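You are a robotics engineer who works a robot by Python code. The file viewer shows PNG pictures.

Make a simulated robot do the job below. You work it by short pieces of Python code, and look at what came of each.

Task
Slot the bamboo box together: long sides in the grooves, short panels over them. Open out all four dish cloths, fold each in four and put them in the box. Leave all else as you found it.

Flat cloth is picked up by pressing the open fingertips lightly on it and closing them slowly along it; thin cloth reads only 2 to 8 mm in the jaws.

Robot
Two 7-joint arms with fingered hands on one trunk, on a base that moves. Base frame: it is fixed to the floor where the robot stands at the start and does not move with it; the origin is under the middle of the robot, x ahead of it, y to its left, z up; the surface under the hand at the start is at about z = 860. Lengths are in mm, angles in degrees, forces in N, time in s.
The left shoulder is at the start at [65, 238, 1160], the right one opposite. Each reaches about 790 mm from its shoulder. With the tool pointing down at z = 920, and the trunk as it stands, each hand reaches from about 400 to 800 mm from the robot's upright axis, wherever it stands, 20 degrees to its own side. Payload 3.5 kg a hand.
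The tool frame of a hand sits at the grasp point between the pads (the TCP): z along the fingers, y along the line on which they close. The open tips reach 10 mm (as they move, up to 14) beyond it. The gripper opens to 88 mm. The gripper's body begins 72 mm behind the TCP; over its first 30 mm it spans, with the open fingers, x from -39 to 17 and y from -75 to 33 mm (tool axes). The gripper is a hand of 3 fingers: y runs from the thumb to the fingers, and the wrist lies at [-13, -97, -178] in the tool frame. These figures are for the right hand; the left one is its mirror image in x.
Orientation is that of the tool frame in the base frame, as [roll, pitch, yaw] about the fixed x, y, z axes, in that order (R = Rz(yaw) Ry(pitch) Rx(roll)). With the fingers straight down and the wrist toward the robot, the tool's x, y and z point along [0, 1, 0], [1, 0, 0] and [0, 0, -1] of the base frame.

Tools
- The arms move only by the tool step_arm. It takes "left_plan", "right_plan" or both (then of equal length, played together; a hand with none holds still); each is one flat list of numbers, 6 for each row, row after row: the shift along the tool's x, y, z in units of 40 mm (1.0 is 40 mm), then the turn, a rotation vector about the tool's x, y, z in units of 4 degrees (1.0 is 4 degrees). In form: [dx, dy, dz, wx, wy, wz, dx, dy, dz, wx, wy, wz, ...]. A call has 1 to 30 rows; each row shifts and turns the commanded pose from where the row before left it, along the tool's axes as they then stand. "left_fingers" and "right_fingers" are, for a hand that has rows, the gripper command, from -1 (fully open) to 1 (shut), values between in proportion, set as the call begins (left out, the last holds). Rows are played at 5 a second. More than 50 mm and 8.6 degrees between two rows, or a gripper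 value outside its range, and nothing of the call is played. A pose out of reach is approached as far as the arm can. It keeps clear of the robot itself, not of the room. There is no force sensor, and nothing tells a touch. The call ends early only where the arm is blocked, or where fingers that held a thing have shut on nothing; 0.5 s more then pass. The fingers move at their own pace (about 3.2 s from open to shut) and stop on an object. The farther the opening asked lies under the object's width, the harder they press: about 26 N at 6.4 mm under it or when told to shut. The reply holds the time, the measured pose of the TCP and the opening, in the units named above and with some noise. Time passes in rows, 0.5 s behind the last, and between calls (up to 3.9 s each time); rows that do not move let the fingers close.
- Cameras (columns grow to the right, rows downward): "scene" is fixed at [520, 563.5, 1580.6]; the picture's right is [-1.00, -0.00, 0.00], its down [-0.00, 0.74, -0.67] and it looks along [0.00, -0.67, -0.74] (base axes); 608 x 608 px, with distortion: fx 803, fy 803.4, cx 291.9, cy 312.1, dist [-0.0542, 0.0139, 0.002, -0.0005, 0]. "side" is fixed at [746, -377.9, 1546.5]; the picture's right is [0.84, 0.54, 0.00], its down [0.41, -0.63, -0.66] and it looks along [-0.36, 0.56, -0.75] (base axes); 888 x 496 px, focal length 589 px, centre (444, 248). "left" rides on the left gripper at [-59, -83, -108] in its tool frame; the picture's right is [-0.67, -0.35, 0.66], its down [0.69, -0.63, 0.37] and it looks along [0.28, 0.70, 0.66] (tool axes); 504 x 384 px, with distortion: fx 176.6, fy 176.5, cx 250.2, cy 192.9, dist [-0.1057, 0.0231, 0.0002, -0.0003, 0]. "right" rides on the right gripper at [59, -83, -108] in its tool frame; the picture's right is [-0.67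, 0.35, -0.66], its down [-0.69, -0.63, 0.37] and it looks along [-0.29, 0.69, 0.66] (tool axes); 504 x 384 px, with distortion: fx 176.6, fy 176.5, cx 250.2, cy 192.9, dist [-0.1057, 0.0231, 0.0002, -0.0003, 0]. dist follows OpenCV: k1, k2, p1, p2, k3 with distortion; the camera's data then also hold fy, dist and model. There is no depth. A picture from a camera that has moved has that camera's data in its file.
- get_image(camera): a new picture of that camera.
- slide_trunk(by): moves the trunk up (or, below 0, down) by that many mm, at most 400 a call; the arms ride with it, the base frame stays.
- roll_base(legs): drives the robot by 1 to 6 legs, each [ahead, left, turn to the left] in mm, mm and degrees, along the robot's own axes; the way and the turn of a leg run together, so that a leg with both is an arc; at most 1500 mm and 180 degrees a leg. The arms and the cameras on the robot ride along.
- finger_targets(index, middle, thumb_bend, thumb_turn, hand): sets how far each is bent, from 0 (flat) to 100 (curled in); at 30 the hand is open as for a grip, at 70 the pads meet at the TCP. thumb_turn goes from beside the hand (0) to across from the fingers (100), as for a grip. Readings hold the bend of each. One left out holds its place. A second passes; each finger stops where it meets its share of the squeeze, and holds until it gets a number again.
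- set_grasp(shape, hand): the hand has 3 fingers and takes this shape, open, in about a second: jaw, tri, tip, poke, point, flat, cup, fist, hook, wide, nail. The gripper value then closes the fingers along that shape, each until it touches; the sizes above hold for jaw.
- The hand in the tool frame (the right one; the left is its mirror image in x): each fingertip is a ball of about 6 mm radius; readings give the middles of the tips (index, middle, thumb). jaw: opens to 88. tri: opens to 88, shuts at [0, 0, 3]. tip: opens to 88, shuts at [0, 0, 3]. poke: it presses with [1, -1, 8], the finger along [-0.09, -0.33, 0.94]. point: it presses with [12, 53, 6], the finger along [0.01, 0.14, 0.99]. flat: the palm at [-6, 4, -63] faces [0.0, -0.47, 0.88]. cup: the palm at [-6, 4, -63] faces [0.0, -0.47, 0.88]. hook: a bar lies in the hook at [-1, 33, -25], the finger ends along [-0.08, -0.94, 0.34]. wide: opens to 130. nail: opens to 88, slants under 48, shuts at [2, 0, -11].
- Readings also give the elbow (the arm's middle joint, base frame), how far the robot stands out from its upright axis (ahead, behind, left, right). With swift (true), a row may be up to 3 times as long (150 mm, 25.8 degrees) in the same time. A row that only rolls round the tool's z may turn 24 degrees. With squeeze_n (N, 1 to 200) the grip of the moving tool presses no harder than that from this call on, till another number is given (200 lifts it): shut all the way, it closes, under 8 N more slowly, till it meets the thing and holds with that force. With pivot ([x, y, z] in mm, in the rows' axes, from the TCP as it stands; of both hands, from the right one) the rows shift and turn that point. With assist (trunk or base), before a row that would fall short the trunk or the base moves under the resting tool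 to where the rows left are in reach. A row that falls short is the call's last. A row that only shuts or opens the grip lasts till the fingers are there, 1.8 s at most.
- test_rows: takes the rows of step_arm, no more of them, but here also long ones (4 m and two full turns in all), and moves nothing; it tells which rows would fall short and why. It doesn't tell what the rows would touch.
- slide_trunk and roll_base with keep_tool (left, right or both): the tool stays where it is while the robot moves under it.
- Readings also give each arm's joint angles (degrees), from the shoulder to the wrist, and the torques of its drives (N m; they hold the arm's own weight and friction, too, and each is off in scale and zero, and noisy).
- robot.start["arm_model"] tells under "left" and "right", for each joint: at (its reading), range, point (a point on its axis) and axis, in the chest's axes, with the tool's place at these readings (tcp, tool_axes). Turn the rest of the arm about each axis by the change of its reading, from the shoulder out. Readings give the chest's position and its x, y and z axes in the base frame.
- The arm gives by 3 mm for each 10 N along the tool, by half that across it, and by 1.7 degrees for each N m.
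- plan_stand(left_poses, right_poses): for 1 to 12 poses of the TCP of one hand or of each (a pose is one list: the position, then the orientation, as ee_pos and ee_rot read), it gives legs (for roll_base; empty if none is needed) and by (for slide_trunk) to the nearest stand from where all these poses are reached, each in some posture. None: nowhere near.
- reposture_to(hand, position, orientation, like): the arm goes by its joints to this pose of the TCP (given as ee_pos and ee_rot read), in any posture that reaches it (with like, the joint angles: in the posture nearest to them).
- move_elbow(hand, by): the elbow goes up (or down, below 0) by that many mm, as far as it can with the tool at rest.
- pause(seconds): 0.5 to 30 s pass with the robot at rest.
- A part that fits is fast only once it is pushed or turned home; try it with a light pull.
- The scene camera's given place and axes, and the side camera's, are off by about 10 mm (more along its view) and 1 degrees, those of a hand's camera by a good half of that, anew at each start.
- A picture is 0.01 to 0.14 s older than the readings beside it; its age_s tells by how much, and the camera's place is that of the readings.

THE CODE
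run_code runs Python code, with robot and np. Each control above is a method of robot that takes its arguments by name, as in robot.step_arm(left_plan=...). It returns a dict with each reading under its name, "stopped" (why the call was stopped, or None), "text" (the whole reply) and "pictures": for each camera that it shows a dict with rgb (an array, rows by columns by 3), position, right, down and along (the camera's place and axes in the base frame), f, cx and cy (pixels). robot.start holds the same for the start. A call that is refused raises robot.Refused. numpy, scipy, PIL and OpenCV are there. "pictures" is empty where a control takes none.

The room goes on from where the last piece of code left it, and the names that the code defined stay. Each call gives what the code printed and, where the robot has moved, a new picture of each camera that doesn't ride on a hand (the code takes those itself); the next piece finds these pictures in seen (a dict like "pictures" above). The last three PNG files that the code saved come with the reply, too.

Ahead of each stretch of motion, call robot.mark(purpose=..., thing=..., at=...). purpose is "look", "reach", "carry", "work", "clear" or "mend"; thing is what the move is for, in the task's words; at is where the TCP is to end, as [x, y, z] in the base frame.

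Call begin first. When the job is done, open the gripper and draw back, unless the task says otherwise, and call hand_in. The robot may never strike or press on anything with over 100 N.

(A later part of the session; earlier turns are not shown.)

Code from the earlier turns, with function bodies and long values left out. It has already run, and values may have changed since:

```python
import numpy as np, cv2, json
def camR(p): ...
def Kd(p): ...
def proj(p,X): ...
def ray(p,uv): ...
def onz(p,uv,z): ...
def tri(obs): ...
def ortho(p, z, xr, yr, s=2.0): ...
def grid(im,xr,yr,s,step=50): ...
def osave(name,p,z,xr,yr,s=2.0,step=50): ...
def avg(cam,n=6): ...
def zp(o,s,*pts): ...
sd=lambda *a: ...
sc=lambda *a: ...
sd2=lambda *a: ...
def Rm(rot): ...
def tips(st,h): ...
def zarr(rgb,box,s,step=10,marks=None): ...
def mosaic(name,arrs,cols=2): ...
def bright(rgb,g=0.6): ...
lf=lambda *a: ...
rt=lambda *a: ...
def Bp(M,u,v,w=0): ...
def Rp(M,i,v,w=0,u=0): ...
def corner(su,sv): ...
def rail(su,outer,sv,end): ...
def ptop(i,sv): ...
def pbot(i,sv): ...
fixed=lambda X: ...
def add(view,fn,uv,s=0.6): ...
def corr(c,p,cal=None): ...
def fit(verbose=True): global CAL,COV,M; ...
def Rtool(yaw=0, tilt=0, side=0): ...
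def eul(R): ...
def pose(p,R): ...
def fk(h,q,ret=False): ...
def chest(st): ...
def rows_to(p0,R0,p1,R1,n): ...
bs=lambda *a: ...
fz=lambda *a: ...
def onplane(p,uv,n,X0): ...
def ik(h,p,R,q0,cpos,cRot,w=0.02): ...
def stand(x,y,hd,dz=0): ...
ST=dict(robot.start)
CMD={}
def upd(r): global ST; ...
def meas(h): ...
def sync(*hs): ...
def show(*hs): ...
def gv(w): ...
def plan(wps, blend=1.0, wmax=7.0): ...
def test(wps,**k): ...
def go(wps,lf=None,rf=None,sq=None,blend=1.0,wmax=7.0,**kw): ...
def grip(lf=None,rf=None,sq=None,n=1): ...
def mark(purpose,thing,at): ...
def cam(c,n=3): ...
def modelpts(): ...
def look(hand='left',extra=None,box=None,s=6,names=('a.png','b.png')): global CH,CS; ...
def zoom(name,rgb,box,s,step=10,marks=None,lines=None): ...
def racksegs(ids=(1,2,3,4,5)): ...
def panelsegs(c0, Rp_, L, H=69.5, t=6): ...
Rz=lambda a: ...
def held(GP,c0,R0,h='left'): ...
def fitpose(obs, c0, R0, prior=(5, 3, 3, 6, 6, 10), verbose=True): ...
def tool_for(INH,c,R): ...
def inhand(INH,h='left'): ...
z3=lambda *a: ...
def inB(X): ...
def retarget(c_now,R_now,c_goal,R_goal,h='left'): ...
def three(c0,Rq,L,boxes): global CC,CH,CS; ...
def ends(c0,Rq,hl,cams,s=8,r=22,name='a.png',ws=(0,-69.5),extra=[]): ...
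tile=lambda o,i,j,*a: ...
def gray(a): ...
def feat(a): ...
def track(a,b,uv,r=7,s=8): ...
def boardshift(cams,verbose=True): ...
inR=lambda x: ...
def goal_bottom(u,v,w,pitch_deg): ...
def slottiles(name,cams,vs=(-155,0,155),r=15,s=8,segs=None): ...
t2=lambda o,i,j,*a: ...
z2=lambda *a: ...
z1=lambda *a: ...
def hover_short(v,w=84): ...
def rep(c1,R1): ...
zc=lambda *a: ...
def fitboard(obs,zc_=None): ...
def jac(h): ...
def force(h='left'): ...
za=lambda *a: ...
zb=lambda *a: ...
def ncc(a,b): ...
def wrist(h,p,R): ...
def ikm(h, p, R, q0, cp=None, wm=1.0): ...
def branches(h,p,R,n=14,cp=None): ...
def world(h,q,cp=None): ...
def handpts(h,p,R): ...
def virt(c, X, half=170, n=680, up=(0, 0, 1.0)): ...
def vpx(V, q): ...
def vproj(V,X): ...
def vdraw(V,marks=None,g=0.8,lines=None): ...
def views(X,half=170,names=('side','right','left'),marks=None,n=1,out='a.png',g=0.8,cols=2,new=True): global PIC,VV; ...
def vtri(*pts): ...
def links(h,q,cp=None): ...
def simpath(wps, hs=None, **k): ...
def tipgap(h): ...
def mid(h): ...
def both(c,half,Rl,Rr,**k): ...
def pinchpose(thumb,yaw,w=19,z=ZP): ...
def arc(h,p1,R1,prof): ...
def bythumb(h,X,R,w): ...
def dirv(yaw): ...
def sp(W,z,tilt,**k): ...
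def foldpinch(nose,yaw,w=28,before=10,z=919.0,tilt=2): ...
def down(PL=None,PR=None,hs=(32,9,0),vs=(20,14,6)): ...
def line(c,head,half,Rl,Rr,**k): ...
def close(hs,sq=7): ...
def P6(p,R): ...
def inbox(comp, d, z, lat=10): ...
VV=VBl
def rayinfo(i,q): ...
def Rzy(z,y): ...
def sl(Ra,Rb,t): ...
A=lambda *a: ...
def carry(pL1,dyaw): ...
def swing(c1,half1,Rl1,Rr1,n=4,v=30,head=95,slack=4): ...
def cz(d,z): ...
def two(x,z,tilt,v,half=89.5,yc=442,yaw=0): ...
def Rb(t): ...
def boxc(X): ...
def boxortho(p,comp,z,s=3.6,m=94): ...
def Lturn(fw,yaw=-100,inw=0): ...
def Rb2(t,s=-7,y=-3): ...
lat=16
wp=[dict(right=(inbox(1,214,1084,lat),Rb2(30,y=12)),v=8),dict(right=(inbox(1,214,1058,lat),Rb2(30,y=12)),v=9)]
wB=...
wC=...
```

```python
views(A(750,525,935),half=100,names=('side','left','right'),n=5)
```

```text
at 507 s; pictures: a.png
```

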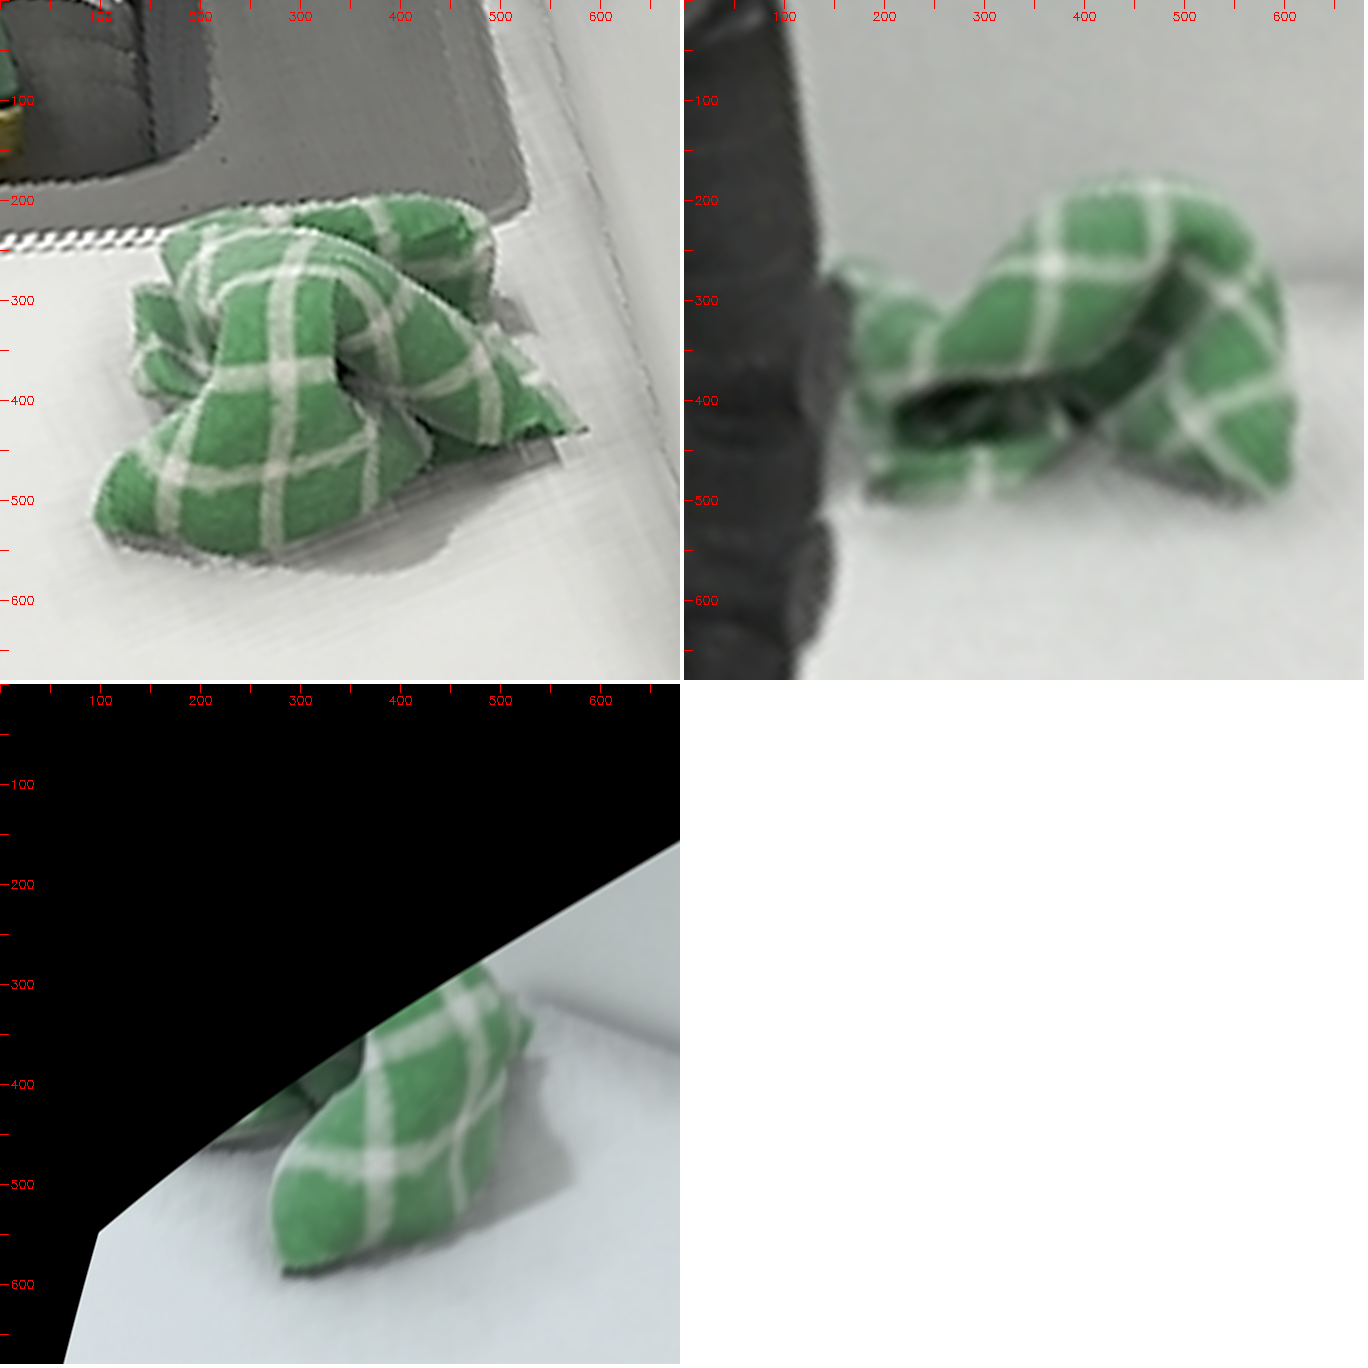

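```python
for nm,pts in dict(tip=[(0,(98,528)),(1,(597,497)),(2,(284,588))],x1=[(0,(172,465)),(1,(508,418)),(2,(378,482))],e1=[(0,(168,547)),(2,(375,565))],e2=[(0,(135,443)),(2,(290,470))],x2=[(0,(278,478)),(2,(462,435))],e3=[(0,(273,552)),(2,(460,525))],x3=[(0,(283,375)),(1,(548,298)),(2,(462,312))]).items():
    print(nm,*vtri(*pts))
print({k:v for k,v in ST.items() if 'out' in k or 'trunk' in k or 'chest' in k})
for yaw,t in ((-35,20),(-45,15),(-20,25)):
    R_=Rtool(yaw,t); r=robot.plan_stand(left_poses=[[702,478,922]+list(eul(R_))]); print(yaw,t,r['text'][:300])
```

```text
tip [680.1 464.5 913.4] [[-0.1, -0.8], [0.2, 0.3], [1.6, 0.7]]
x1 [709.3 476.6 925.6] [[4.7, 1.4], [1.3, -1.9], [-8.0, -3.4]]
e1 [701.2 455.9 913.4] [[0.5, -0.7], [0.3, 1.2]]
e2 [691.7 476.9 935. ] [[0.6, -1.0], [0.9, 2.2]]
x2 [732.4 456.8 937.7] [[0.8, -1.3], [0.4, 1.9]]
e3 [730.8 455.  912.3] [[0.6, -0.8], [0.2, 1.2]]
x3 [735.7 467.9 960.7] [[0.9, 1.2], [-2.9, -1.9], [-4.1, 5.5]]
{'trunk travel left (down, up)': [-356.0, 99.0], 'stands out': [630.0, 240.0, 460.0, 500.0], 'chest position': [-51.7, 379.2, 1280.3], 'chest axes': [[0.9956, 0.0892, -0.03], [-0.0892, 0.996, 0.0001], [0.0299, 0.0025, 0.9995]], "left joints allow a turn about the tool's z of": [280.0, -70.0], "right joints allow a turn about the tool's z of": [80.0, -100.0], 'right hand out of reach, approached as far as the arm can': 'row 1'}
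-35 20 legs: [[0.0, 0.0, -15.0]]
by: -300.0
-45 15 legs: [[0.0, 0.0, -15.0]]
by: -300.0
-20 25 legs: [[0.0, 0.0, -15.0]]
by: -200.0
at 507 s; pictures: scene, side
```

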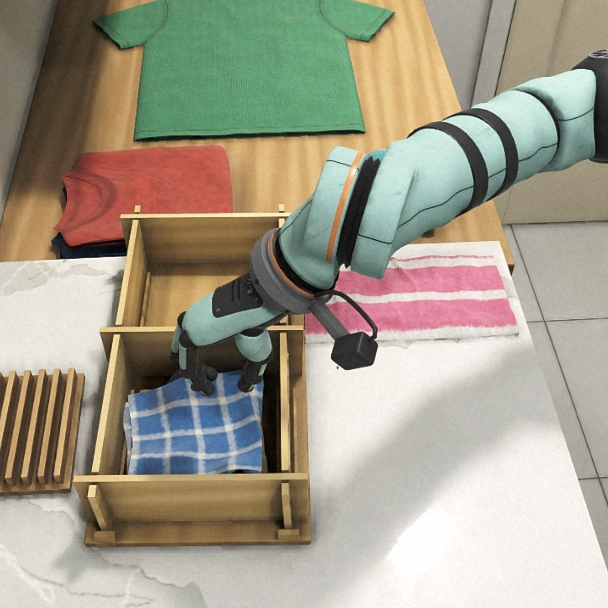

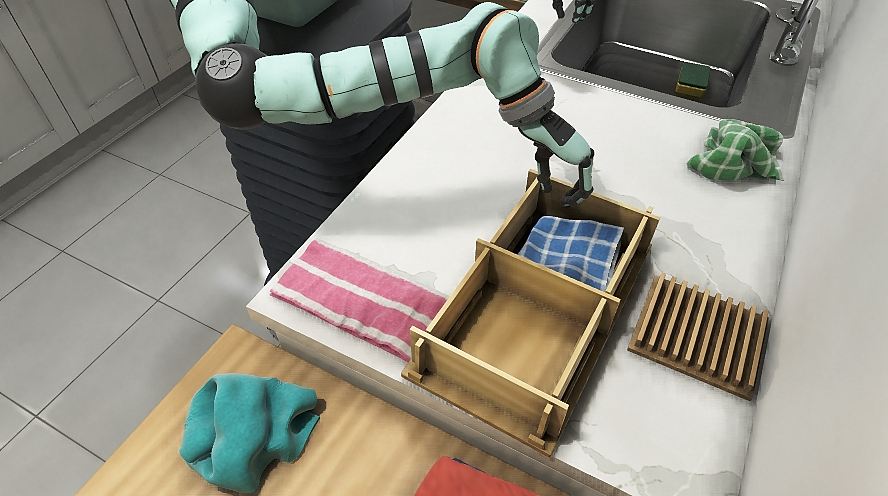

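```python
for q in ((420,447),(480,470),(545,492)):
    p,uv=vpx(VV[1],q); print(q,onz(p,np.array(uv),912).round())
RG=Rzy([0.6,-0.02,-0.8],[0.52,-0.77,0.38]); PG=A(697,473,928)
print((RG@A(-59,-83,-108)).round(),(RG@A(13,-97,-178)).round())
wp=[dict(left=(A(520,545,1085),sl(CMD['left'][1],RG,0.5)),right=(A(545,185,1120),Rtool(8,5,5)),v=30),dict(left=(PG+A(-42,0,175),RG),right=(A(490,240,1215),Rtool(15,10,25)),v=30)]
if test(wp):
    simpath(wp); mark('reach','green dish cloth',PG)
    go(wp,lf=gv(42),rf=gv(24),sq=7)
    r=upd(robot.slide_trunk(by=-120)); sync(); show()
    views(A(700,478,935),half=90,names=('side','left','right'),n=2)
```

```text
(420, 447) [722. 505. 912.]
(480, 470) [705. 491. 912.]
(545, 492) [690. 476. 912.]
[-143.   28.   27.] [-148.   86.  110.]
12 rows: every row is in reach
left lowest elbow [  68.  778. 1041.] min wrist z 1187.0 max err 0.0 end q [ 60.  17. -27.  61.  60. -46. -24.]
right lowest elbow [ 249.  -22. 1178.] min wrist z 1215.0 max err 0.0 end q [ 50.  62. -23. 113.  91. -81.  76.]
left pos [652.7, 473.2, 986.6] rot [153.8, -27.0, 46.1] w 41.3 err [0. 0. 0.] q [62.0, 25.0, -32.0, 77.0, 55.0, -50.0, -8.0] tips [[-5.0, 26.3, 3.2], [9.0, 26.8, 2.9], [0.7, -27.2, 2.1]]
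right pos [487.9, 239.5, 1098.2] rot [170.1, -25.0, 105.0] w 21.8 err [0. 0. 0.] q [61.0, 79.0, -33.0, 122.0, 93.0, -68.0, 80.0] tips [[5.0, 17.2, 4.2], [-9.1, 18.0, 3.5], [-0.2, -17.5, 3.5]]
t 512.8 base [-34.1, 381.1, 5.0] chest [-20.3, 381.2, 1157.3]
at 513 s; pictures: scene, side, a.png
```

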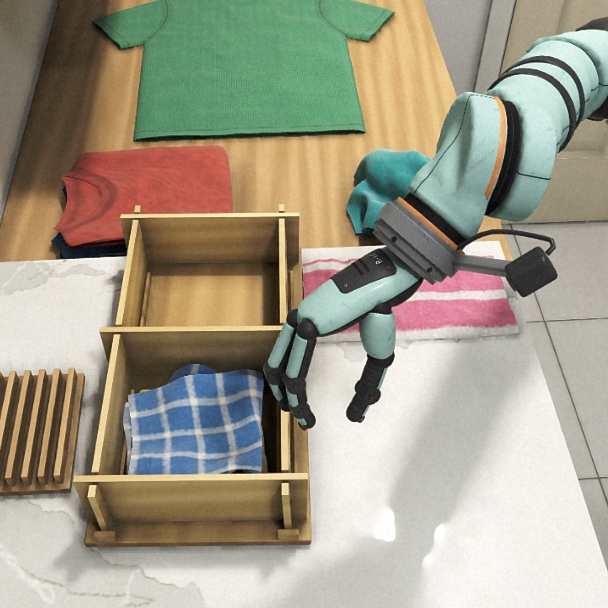

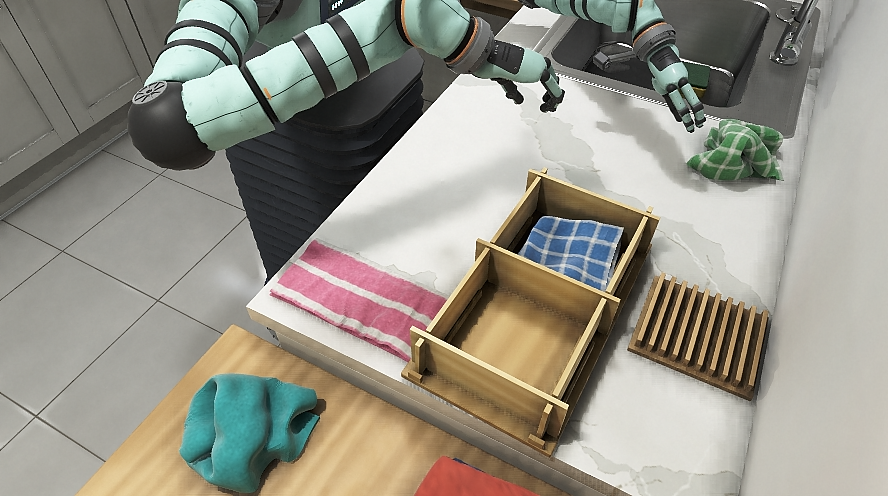

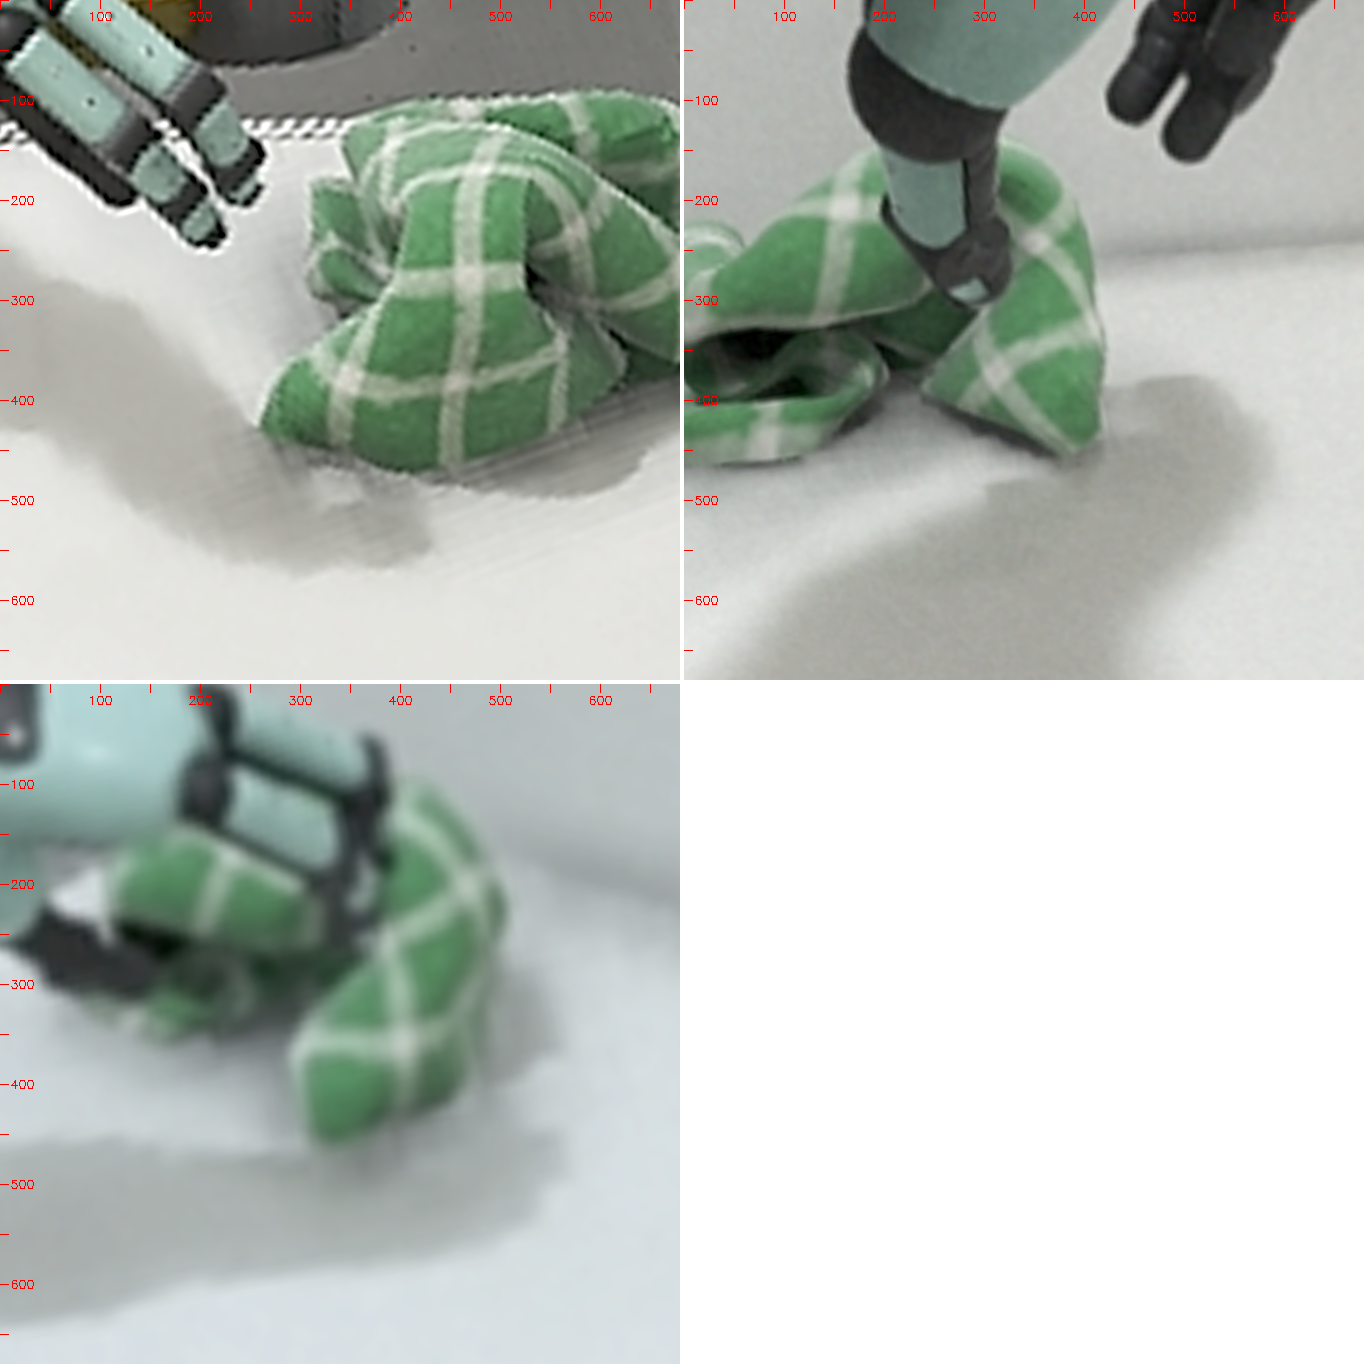

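```python
wp=[dict(left=(PG+A(-14,0,20),RG),v=16),dict(left=(PG+A(0,0,-0.5),RG),v=8)]
if test(wp):
    simpath(wp); go(wp); show('left'); print(tips(ST,'left').round())
    close(['left'],sq=7); print(ST['left_fingertips'])
    views(A(700,478,935),half=90,names=('side','left','right'),n=1)
```

```text
8 rows: every row is in reach
left lowest elbow [ 270.  702. 1022.] min wrist z 1037.0 max err 0.0 end q [ 67.  19. -35.  52.  65. -34. -31.]
left pos [697.6, 472.0, 930.1] rot [153.7, -26.6, 45.7] w 41.0 err [ 0.6 -1.   2.6] q [67.0, 19.0, -36.0, 53.0, 65.0, -34.0, -30.0] tips [[-5.0, 26.3, 3.2], [9.0, 26.8, 2.9], [2.1, -25.2, 2.1]]
t 514.9 base [-34.1, 381.1, 5.0] chest [-21.7, 380.9, 1157.8]
[[710. 449. 936.]
 [718. 457. 942.]
 [687. 493. 919.]]
gap [11.9] 517.5
[[-4.7, 0.3, 2.9], [9.2, 2.8, 5.3], [0.1, -10.3, 3.6]]
at 518 s; pictures: scene, side, a.png
```

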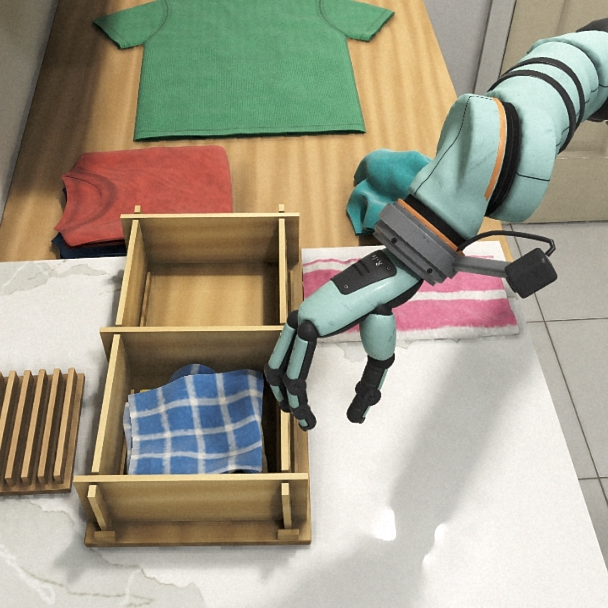

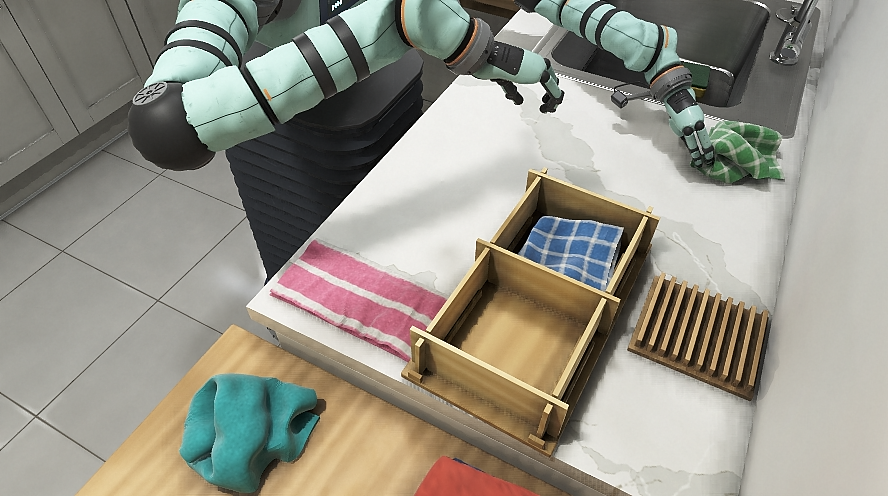

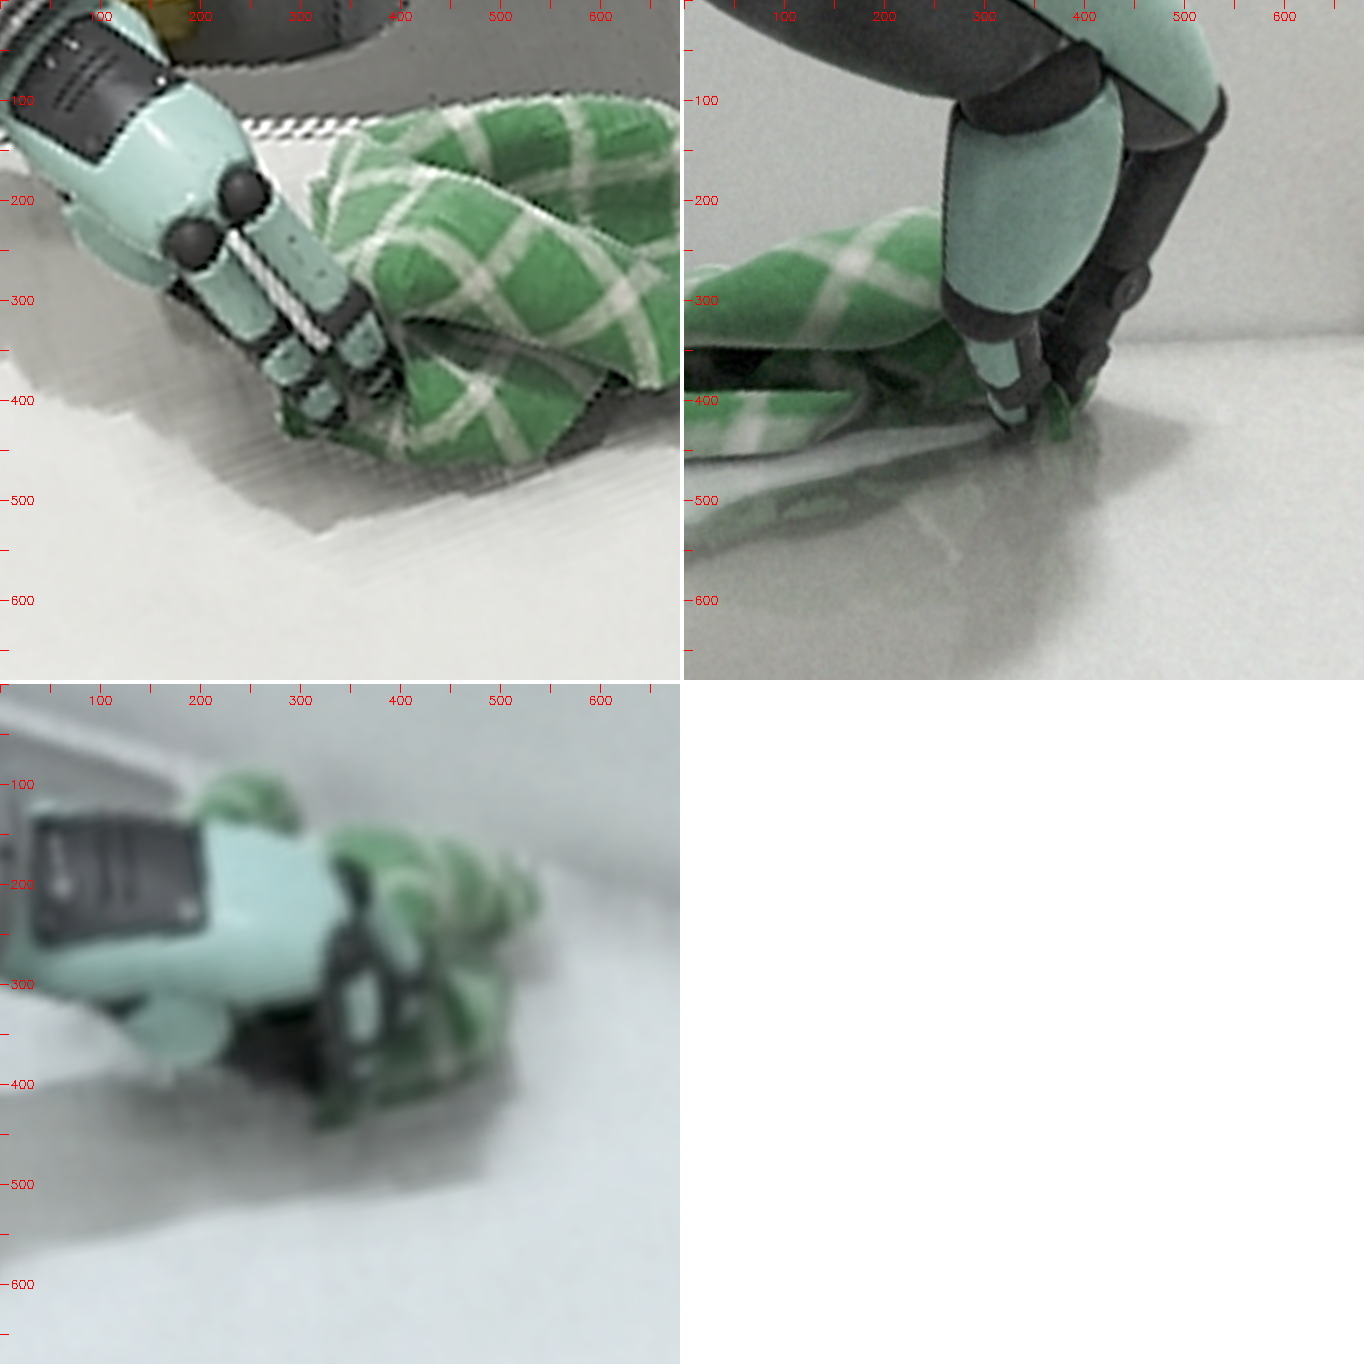

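```python
mark('work','green dish cloth (open out)',(500,440,1290))
wp=[dict(left=(A(690,474,960),RG),v=10),dict(left=(A(650,478,1080),sl(RG,Rtool(-40,10),0.4)),v=22),dict(left=(A(560,460,1160),Rtool(-40,12)),v=25)]
if test(wp):
    simpath(wp); go(wp,sq=9); print(tipgap('left'))
    r=upd(robot.slide_trunk(by=120)); sync(); show()
    views(A(560,460,1130),half=190,n=1)
```

```text
15 rows: every row is in reach
left lowest elbow [ 284.  670. 1033.] min wrist z 1042.0 max err 0.0 end q [ 85.  37. -33.  83.  96. -92.  38.]
12.6
left pos [561.3, 460.3, 1278.1] rot [167.9, -0.2, 50.0] w 0.0 err [0. 0. 0.] q [83.0, 35.0, -40.0, 74.0, 96.0, -83.0, 30.0] tips [[-6.3, 1.2, 3.8], [7.7, 3.4, 4.4], [0.1, -10.3, 3.6]]
right pos [489.4, 239.9, 1215.5] rot [169.7, -24.9, 105.2] w 21.8 err [0. 0. 0.] q [61.0, 75.0, -43.0, 115.0, 91.0, -63.0, 76.0] tips [[5.0, 17.2, 4.2], [-9.1, 18.0, 3.5], [-0.2, -17.5, 3.5]]
t 523.4 base [-34.1, 381.1, 5.0] chest [-50.8, 378.5, 1281.2]
at 525 s; pictures: scene, side, a.png
```

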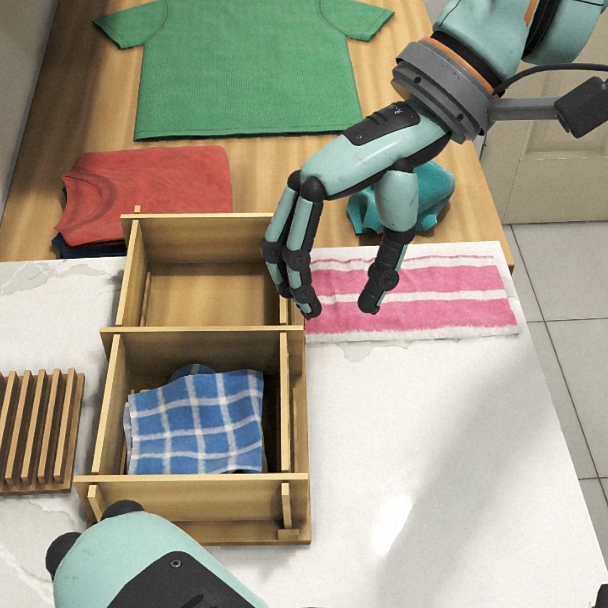

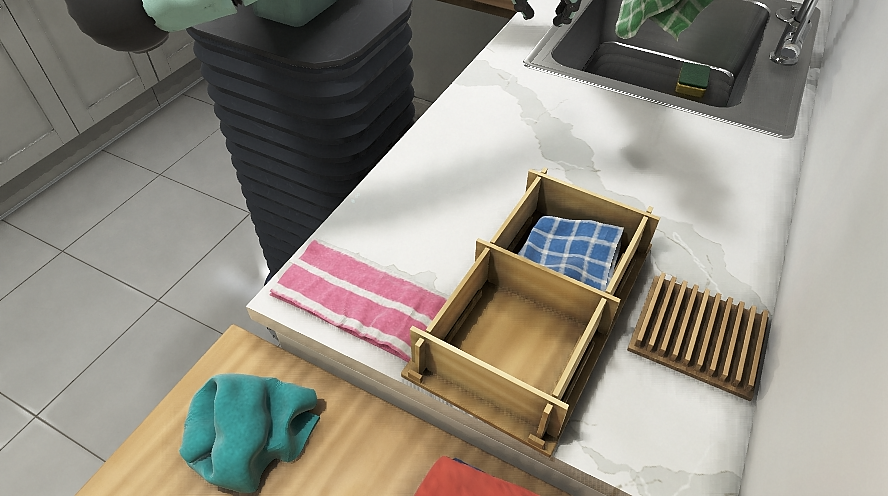

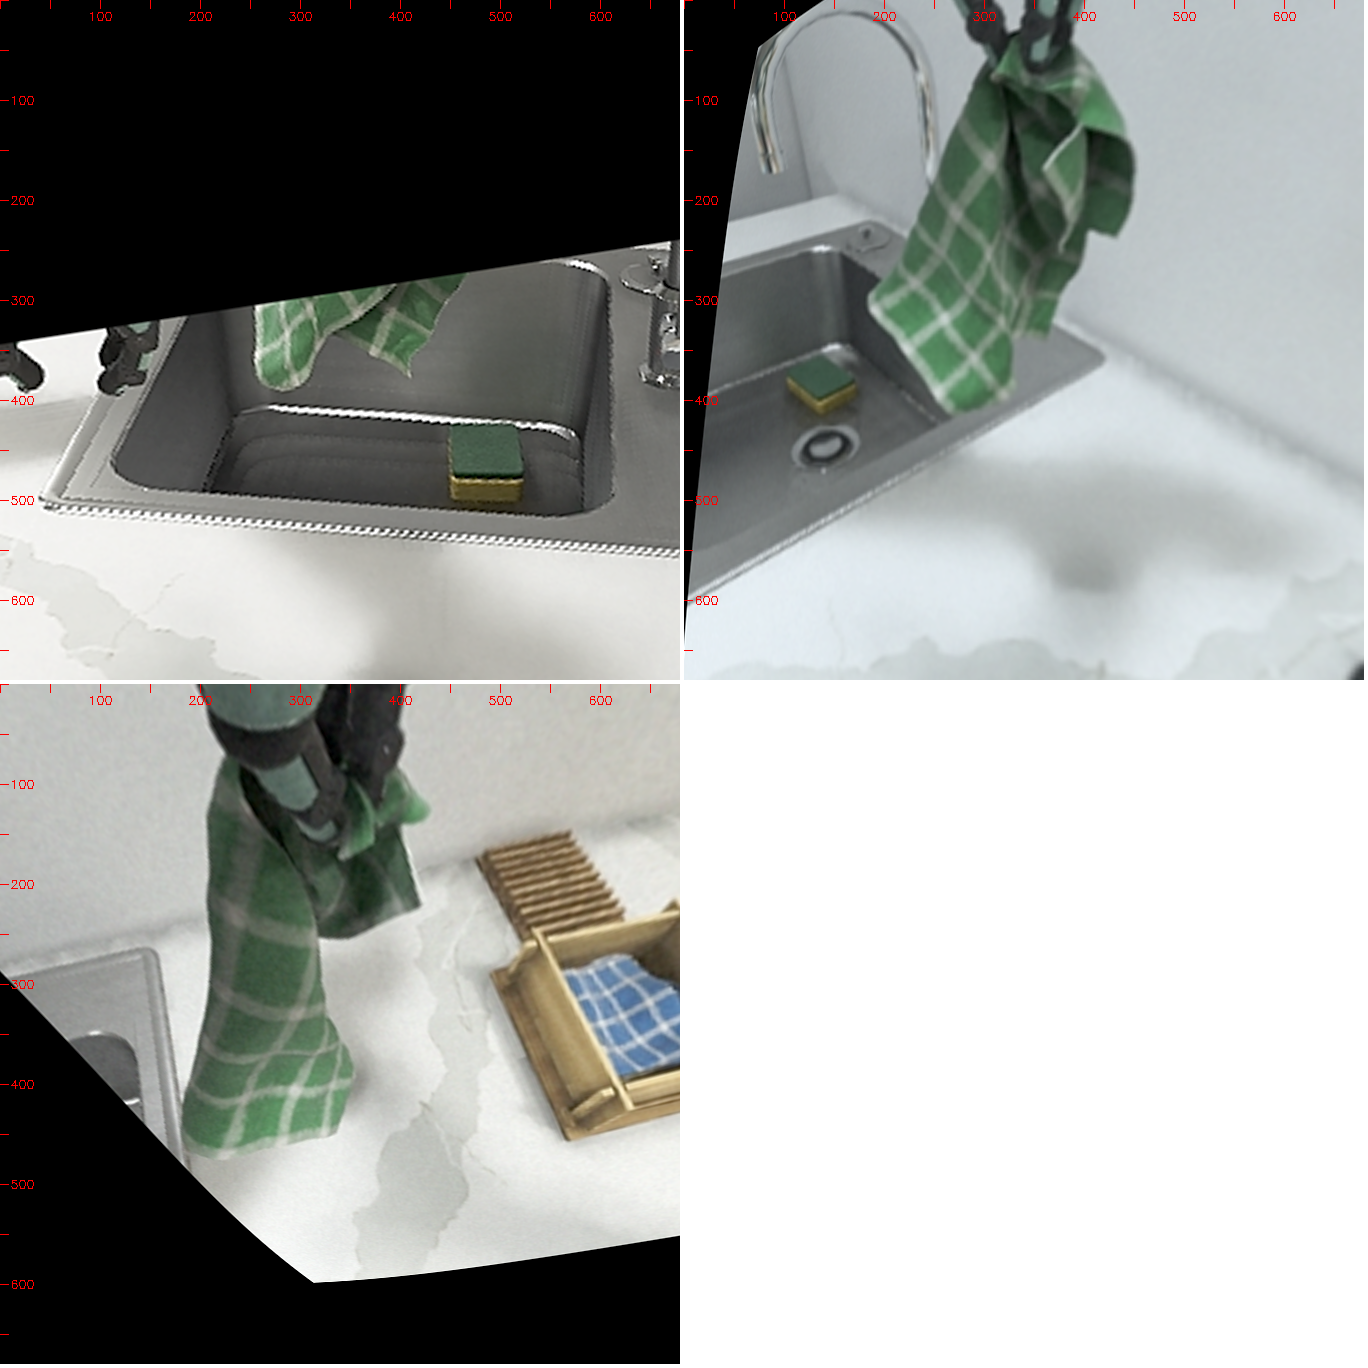

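```python
wp=[dict(left=(A(490,425,1250),Rtool(-40,12)),right=(A(500,275,1085),Rtool(12,0,88)),v=18,w=6)]
if test(wp):
    simpath(wp); mark('reach','green dish cloth corner',(500,400,1075)); go(wp); show()
```

```text
12 rows: every row is in reach
left lowest elbow [ 261.  739. 1279.] min wrist z 1404.0 max err 0.0 end q [ 78.  38. -43.  95.  91. -84.  48.]
right lowest elbow [ 169.   -8. 1070.] min wrist z 1078.0 max err 0.0 end q [ 25.  37. -17.  83. 137. -51.  23.]
left pos [489.2, 425.9, 1250.9] rot [168.0, 0.4, 50.0] w 0.0 err [-0.8  0.9  0.9] q [79.0, 39.0, -43.0, 96.0, 92.0, -84.0, 48.0] tips [[-6.3, 1.2, 3.8], [7.7, 3.4, 4.4], [0.1, -10.3, 3.6]]
right pos [498.9, 275.1, 1086.1] rot [173.7, -88.2, 107.8] w 21.8 err [-1.1  0.1  1.1] q [25.0, 40.0, -20.0, 85.0, 139.0, -48.0, 20.0] tips [[5.0, 17.2, 4.2], [-9.1, 18.0, 3.5], [-0.2, -17.5, 3.5]]
t 527.9 base [-34.1, 381.1, 5.0] chest [-51.2, 378.6, 1281.1]
at 528 s; pictures: scene, side
```

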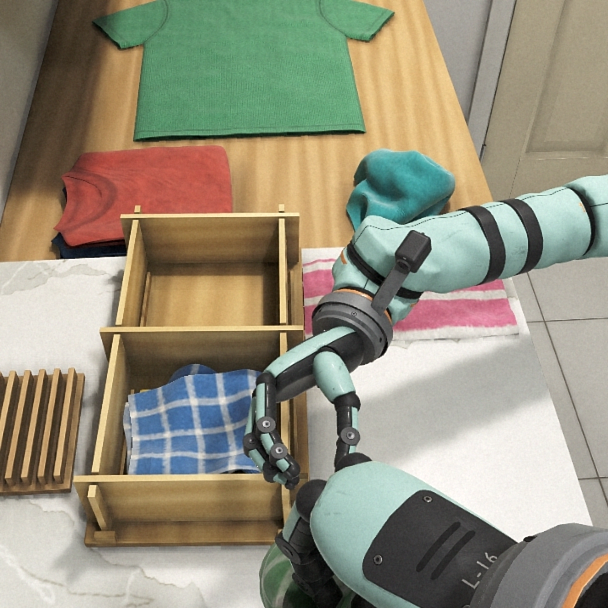

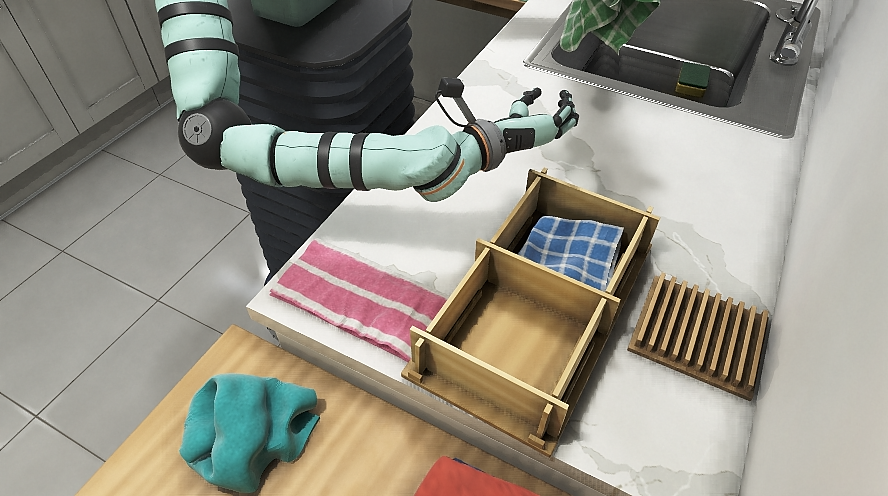

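```python
views(A(500,430,1110),half=120,n=2)
```

```text
at 528 s; pictures: a.png
```

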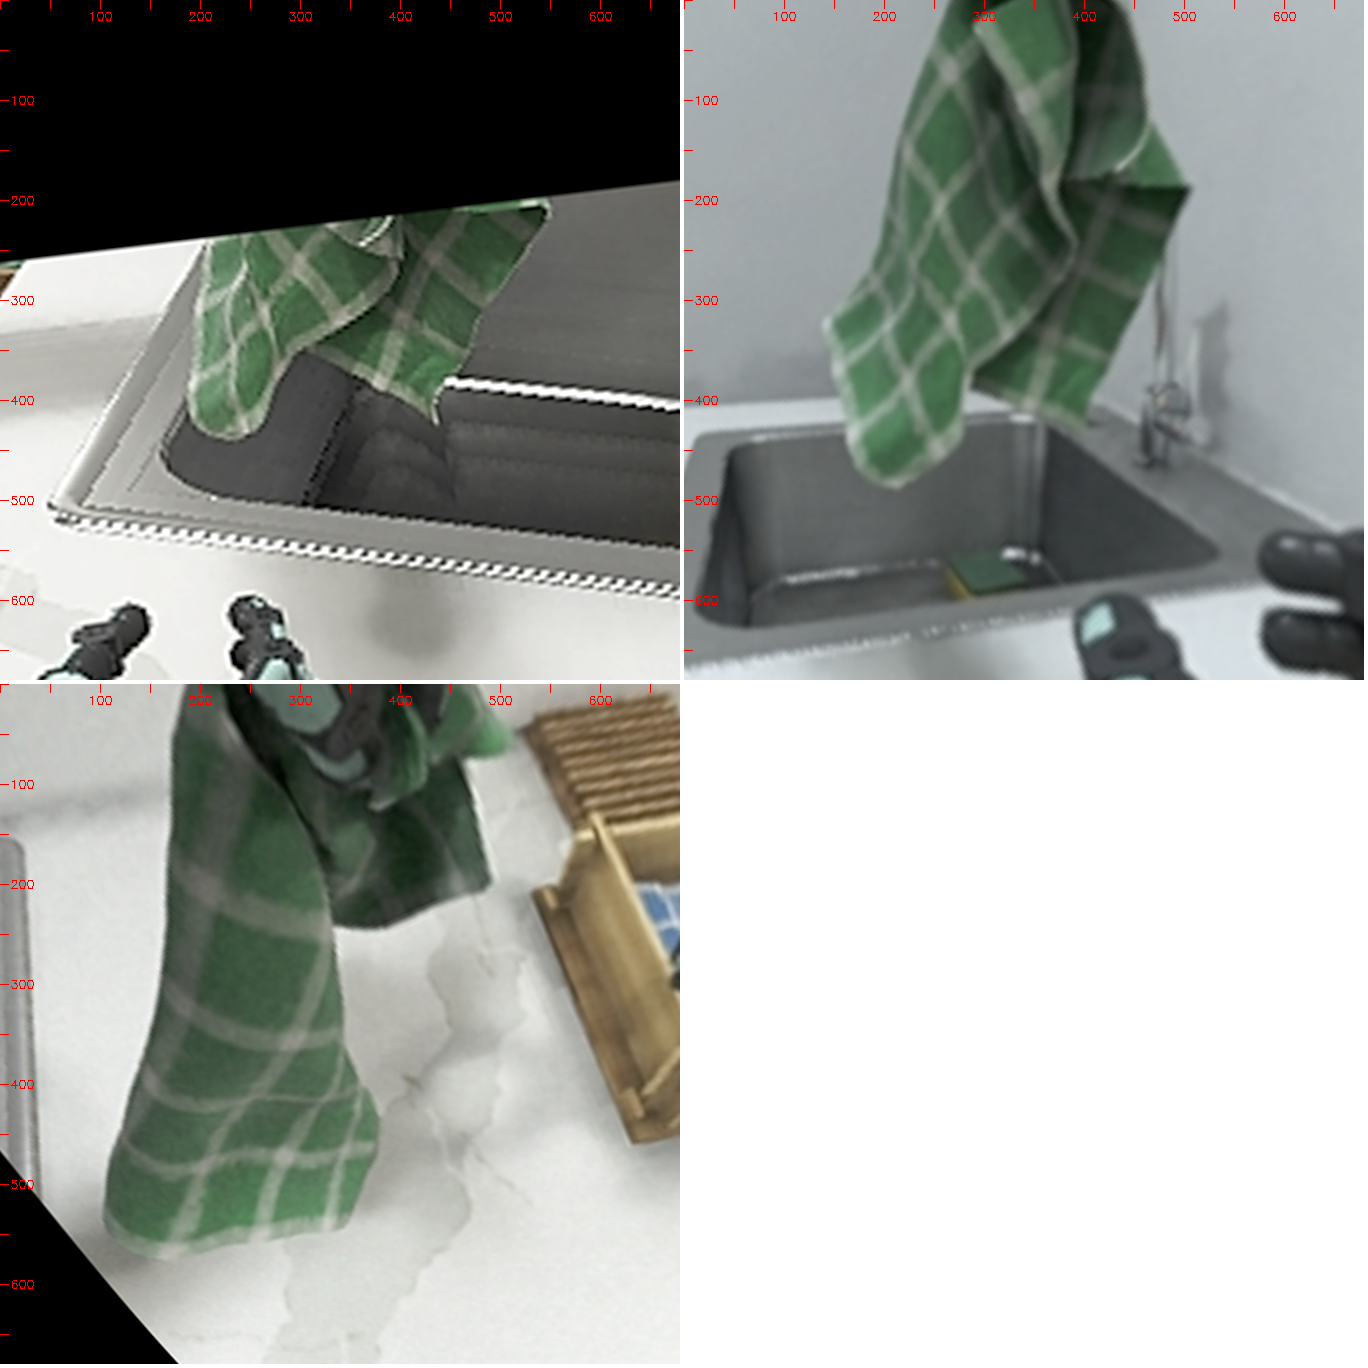

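```python
print('G1',vtri((0,(222,437)),(1,(208,487)),(2,(345,545))))
print('G2',vtri((0,(437,425)),(1,(403,430))))
views(A(500,440,1085),half=70,n=3)
```

```text
G1 (array([ 448.8,  438.8, 1056.1]), [[-1.9, 0.5], [-1.6, 2.8], [-6.6, -1.1]])
G2 (array([ 530.3,  451. , 1069.8]), [[-0.0, -0.4], [0.3, 0.1]])
at 528 s; pictures: a.png
```

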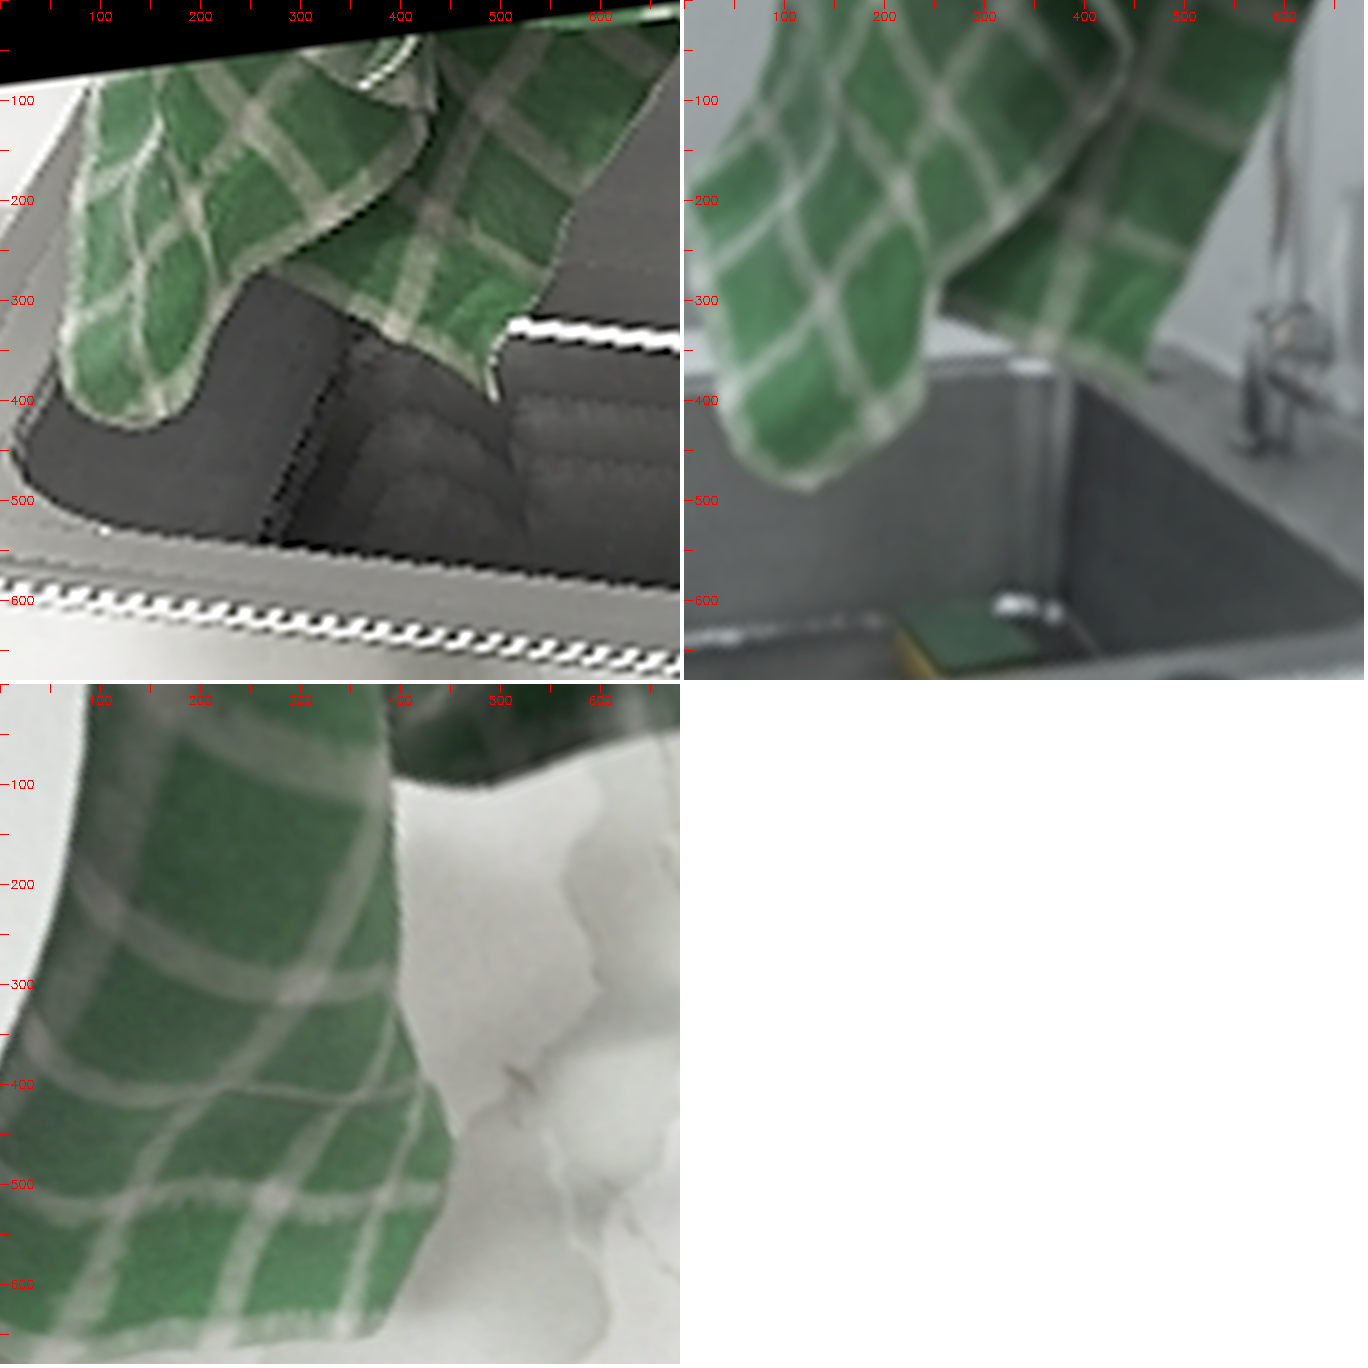

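```python
import inspect
G1=vtri((0,(120,428)),(1,(115,490)),(2,(385,648))); print(G1)
C1=vtri((0,(137,268)),(1,(140,295)),(2,(385,512))); print(C1)
print(vtri((0,(70,320)),(1,(42,410))), vtri((0,(160,405)),(1,(195,425))))
print(vtri((0,(495,400)),(1,(465,385))), vtri((0,(432,218)),(1,(405,220))), vtri((0,(545,275)),(1,(500,260))), vtri((0,(398,330)),(1,(365,350))))
views(A(495,440,1130),140,names=('side','right','scene','left'),n=2)
show()
```

```text
(array([ 449.4,  436.7, 1056.4]), [[-2.1, 0.5], [-1.3, 2.3], [-6.1, -0.8]])
(array([ 458.3,  435. , 1097.4]), [[0.2, 0.4], [-0.6, 0.3], [-0.3, -0.1]])
(array([ 438. ,  451.2, 1072.3]), [[0.5, 1.3], [-1.5, 0.1]]) (array([ 467.5,  420.4, 1074.6]), [[0.1, 0.2], [-0.3, -0.0]])
(array([ 530.4,  450.1, 1070.8]), [[-0.0, -0.3], [0.3, 0.0]]) (array([ 516.3,  452.8, 1108.4]), [[0.2, 0.6], [-0.6, -0.0]]) (array([ 539.3,  455.9, 1097.8]), [[0.0, 0.1], [-0.1, -0.0]]) (array([ 508.4,  455.5, 1079.7]), [[0.1, 0.6], [-0.5, -0.1]])
left pos [489.2, 425.9, 1250.9] rot [168.0, 0.4, 50.0] w 0.0 err [-0.8  0.9  0.9] q [79.0, 39.0, -43.0, 96.0, 92.0, -84.0, 48.0] tips [[-6.3, 1.2, 3.8], [7.7, 3.4, 4.4], [0.1, -10.3, 3.6]]
right pos [498.9, 275.1, 1086.1] rot [173.7, -88.2, 107.8] w 21.8 err [-1.1  0.1  1.1] q [25.0, 40.0, -20.0, 85.0, 139.0, -48.0, 20.0] tips [[5.0, 17.2, 4.2], [-9.1, 18.0, 3.5], [-0.2, -17.5, 3.5]]
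t 527.9 base [-34.1, 381.1, 5.0] chest [-51.2, 378.6, 1281.1]
at 528 s; pictures: a.png
```

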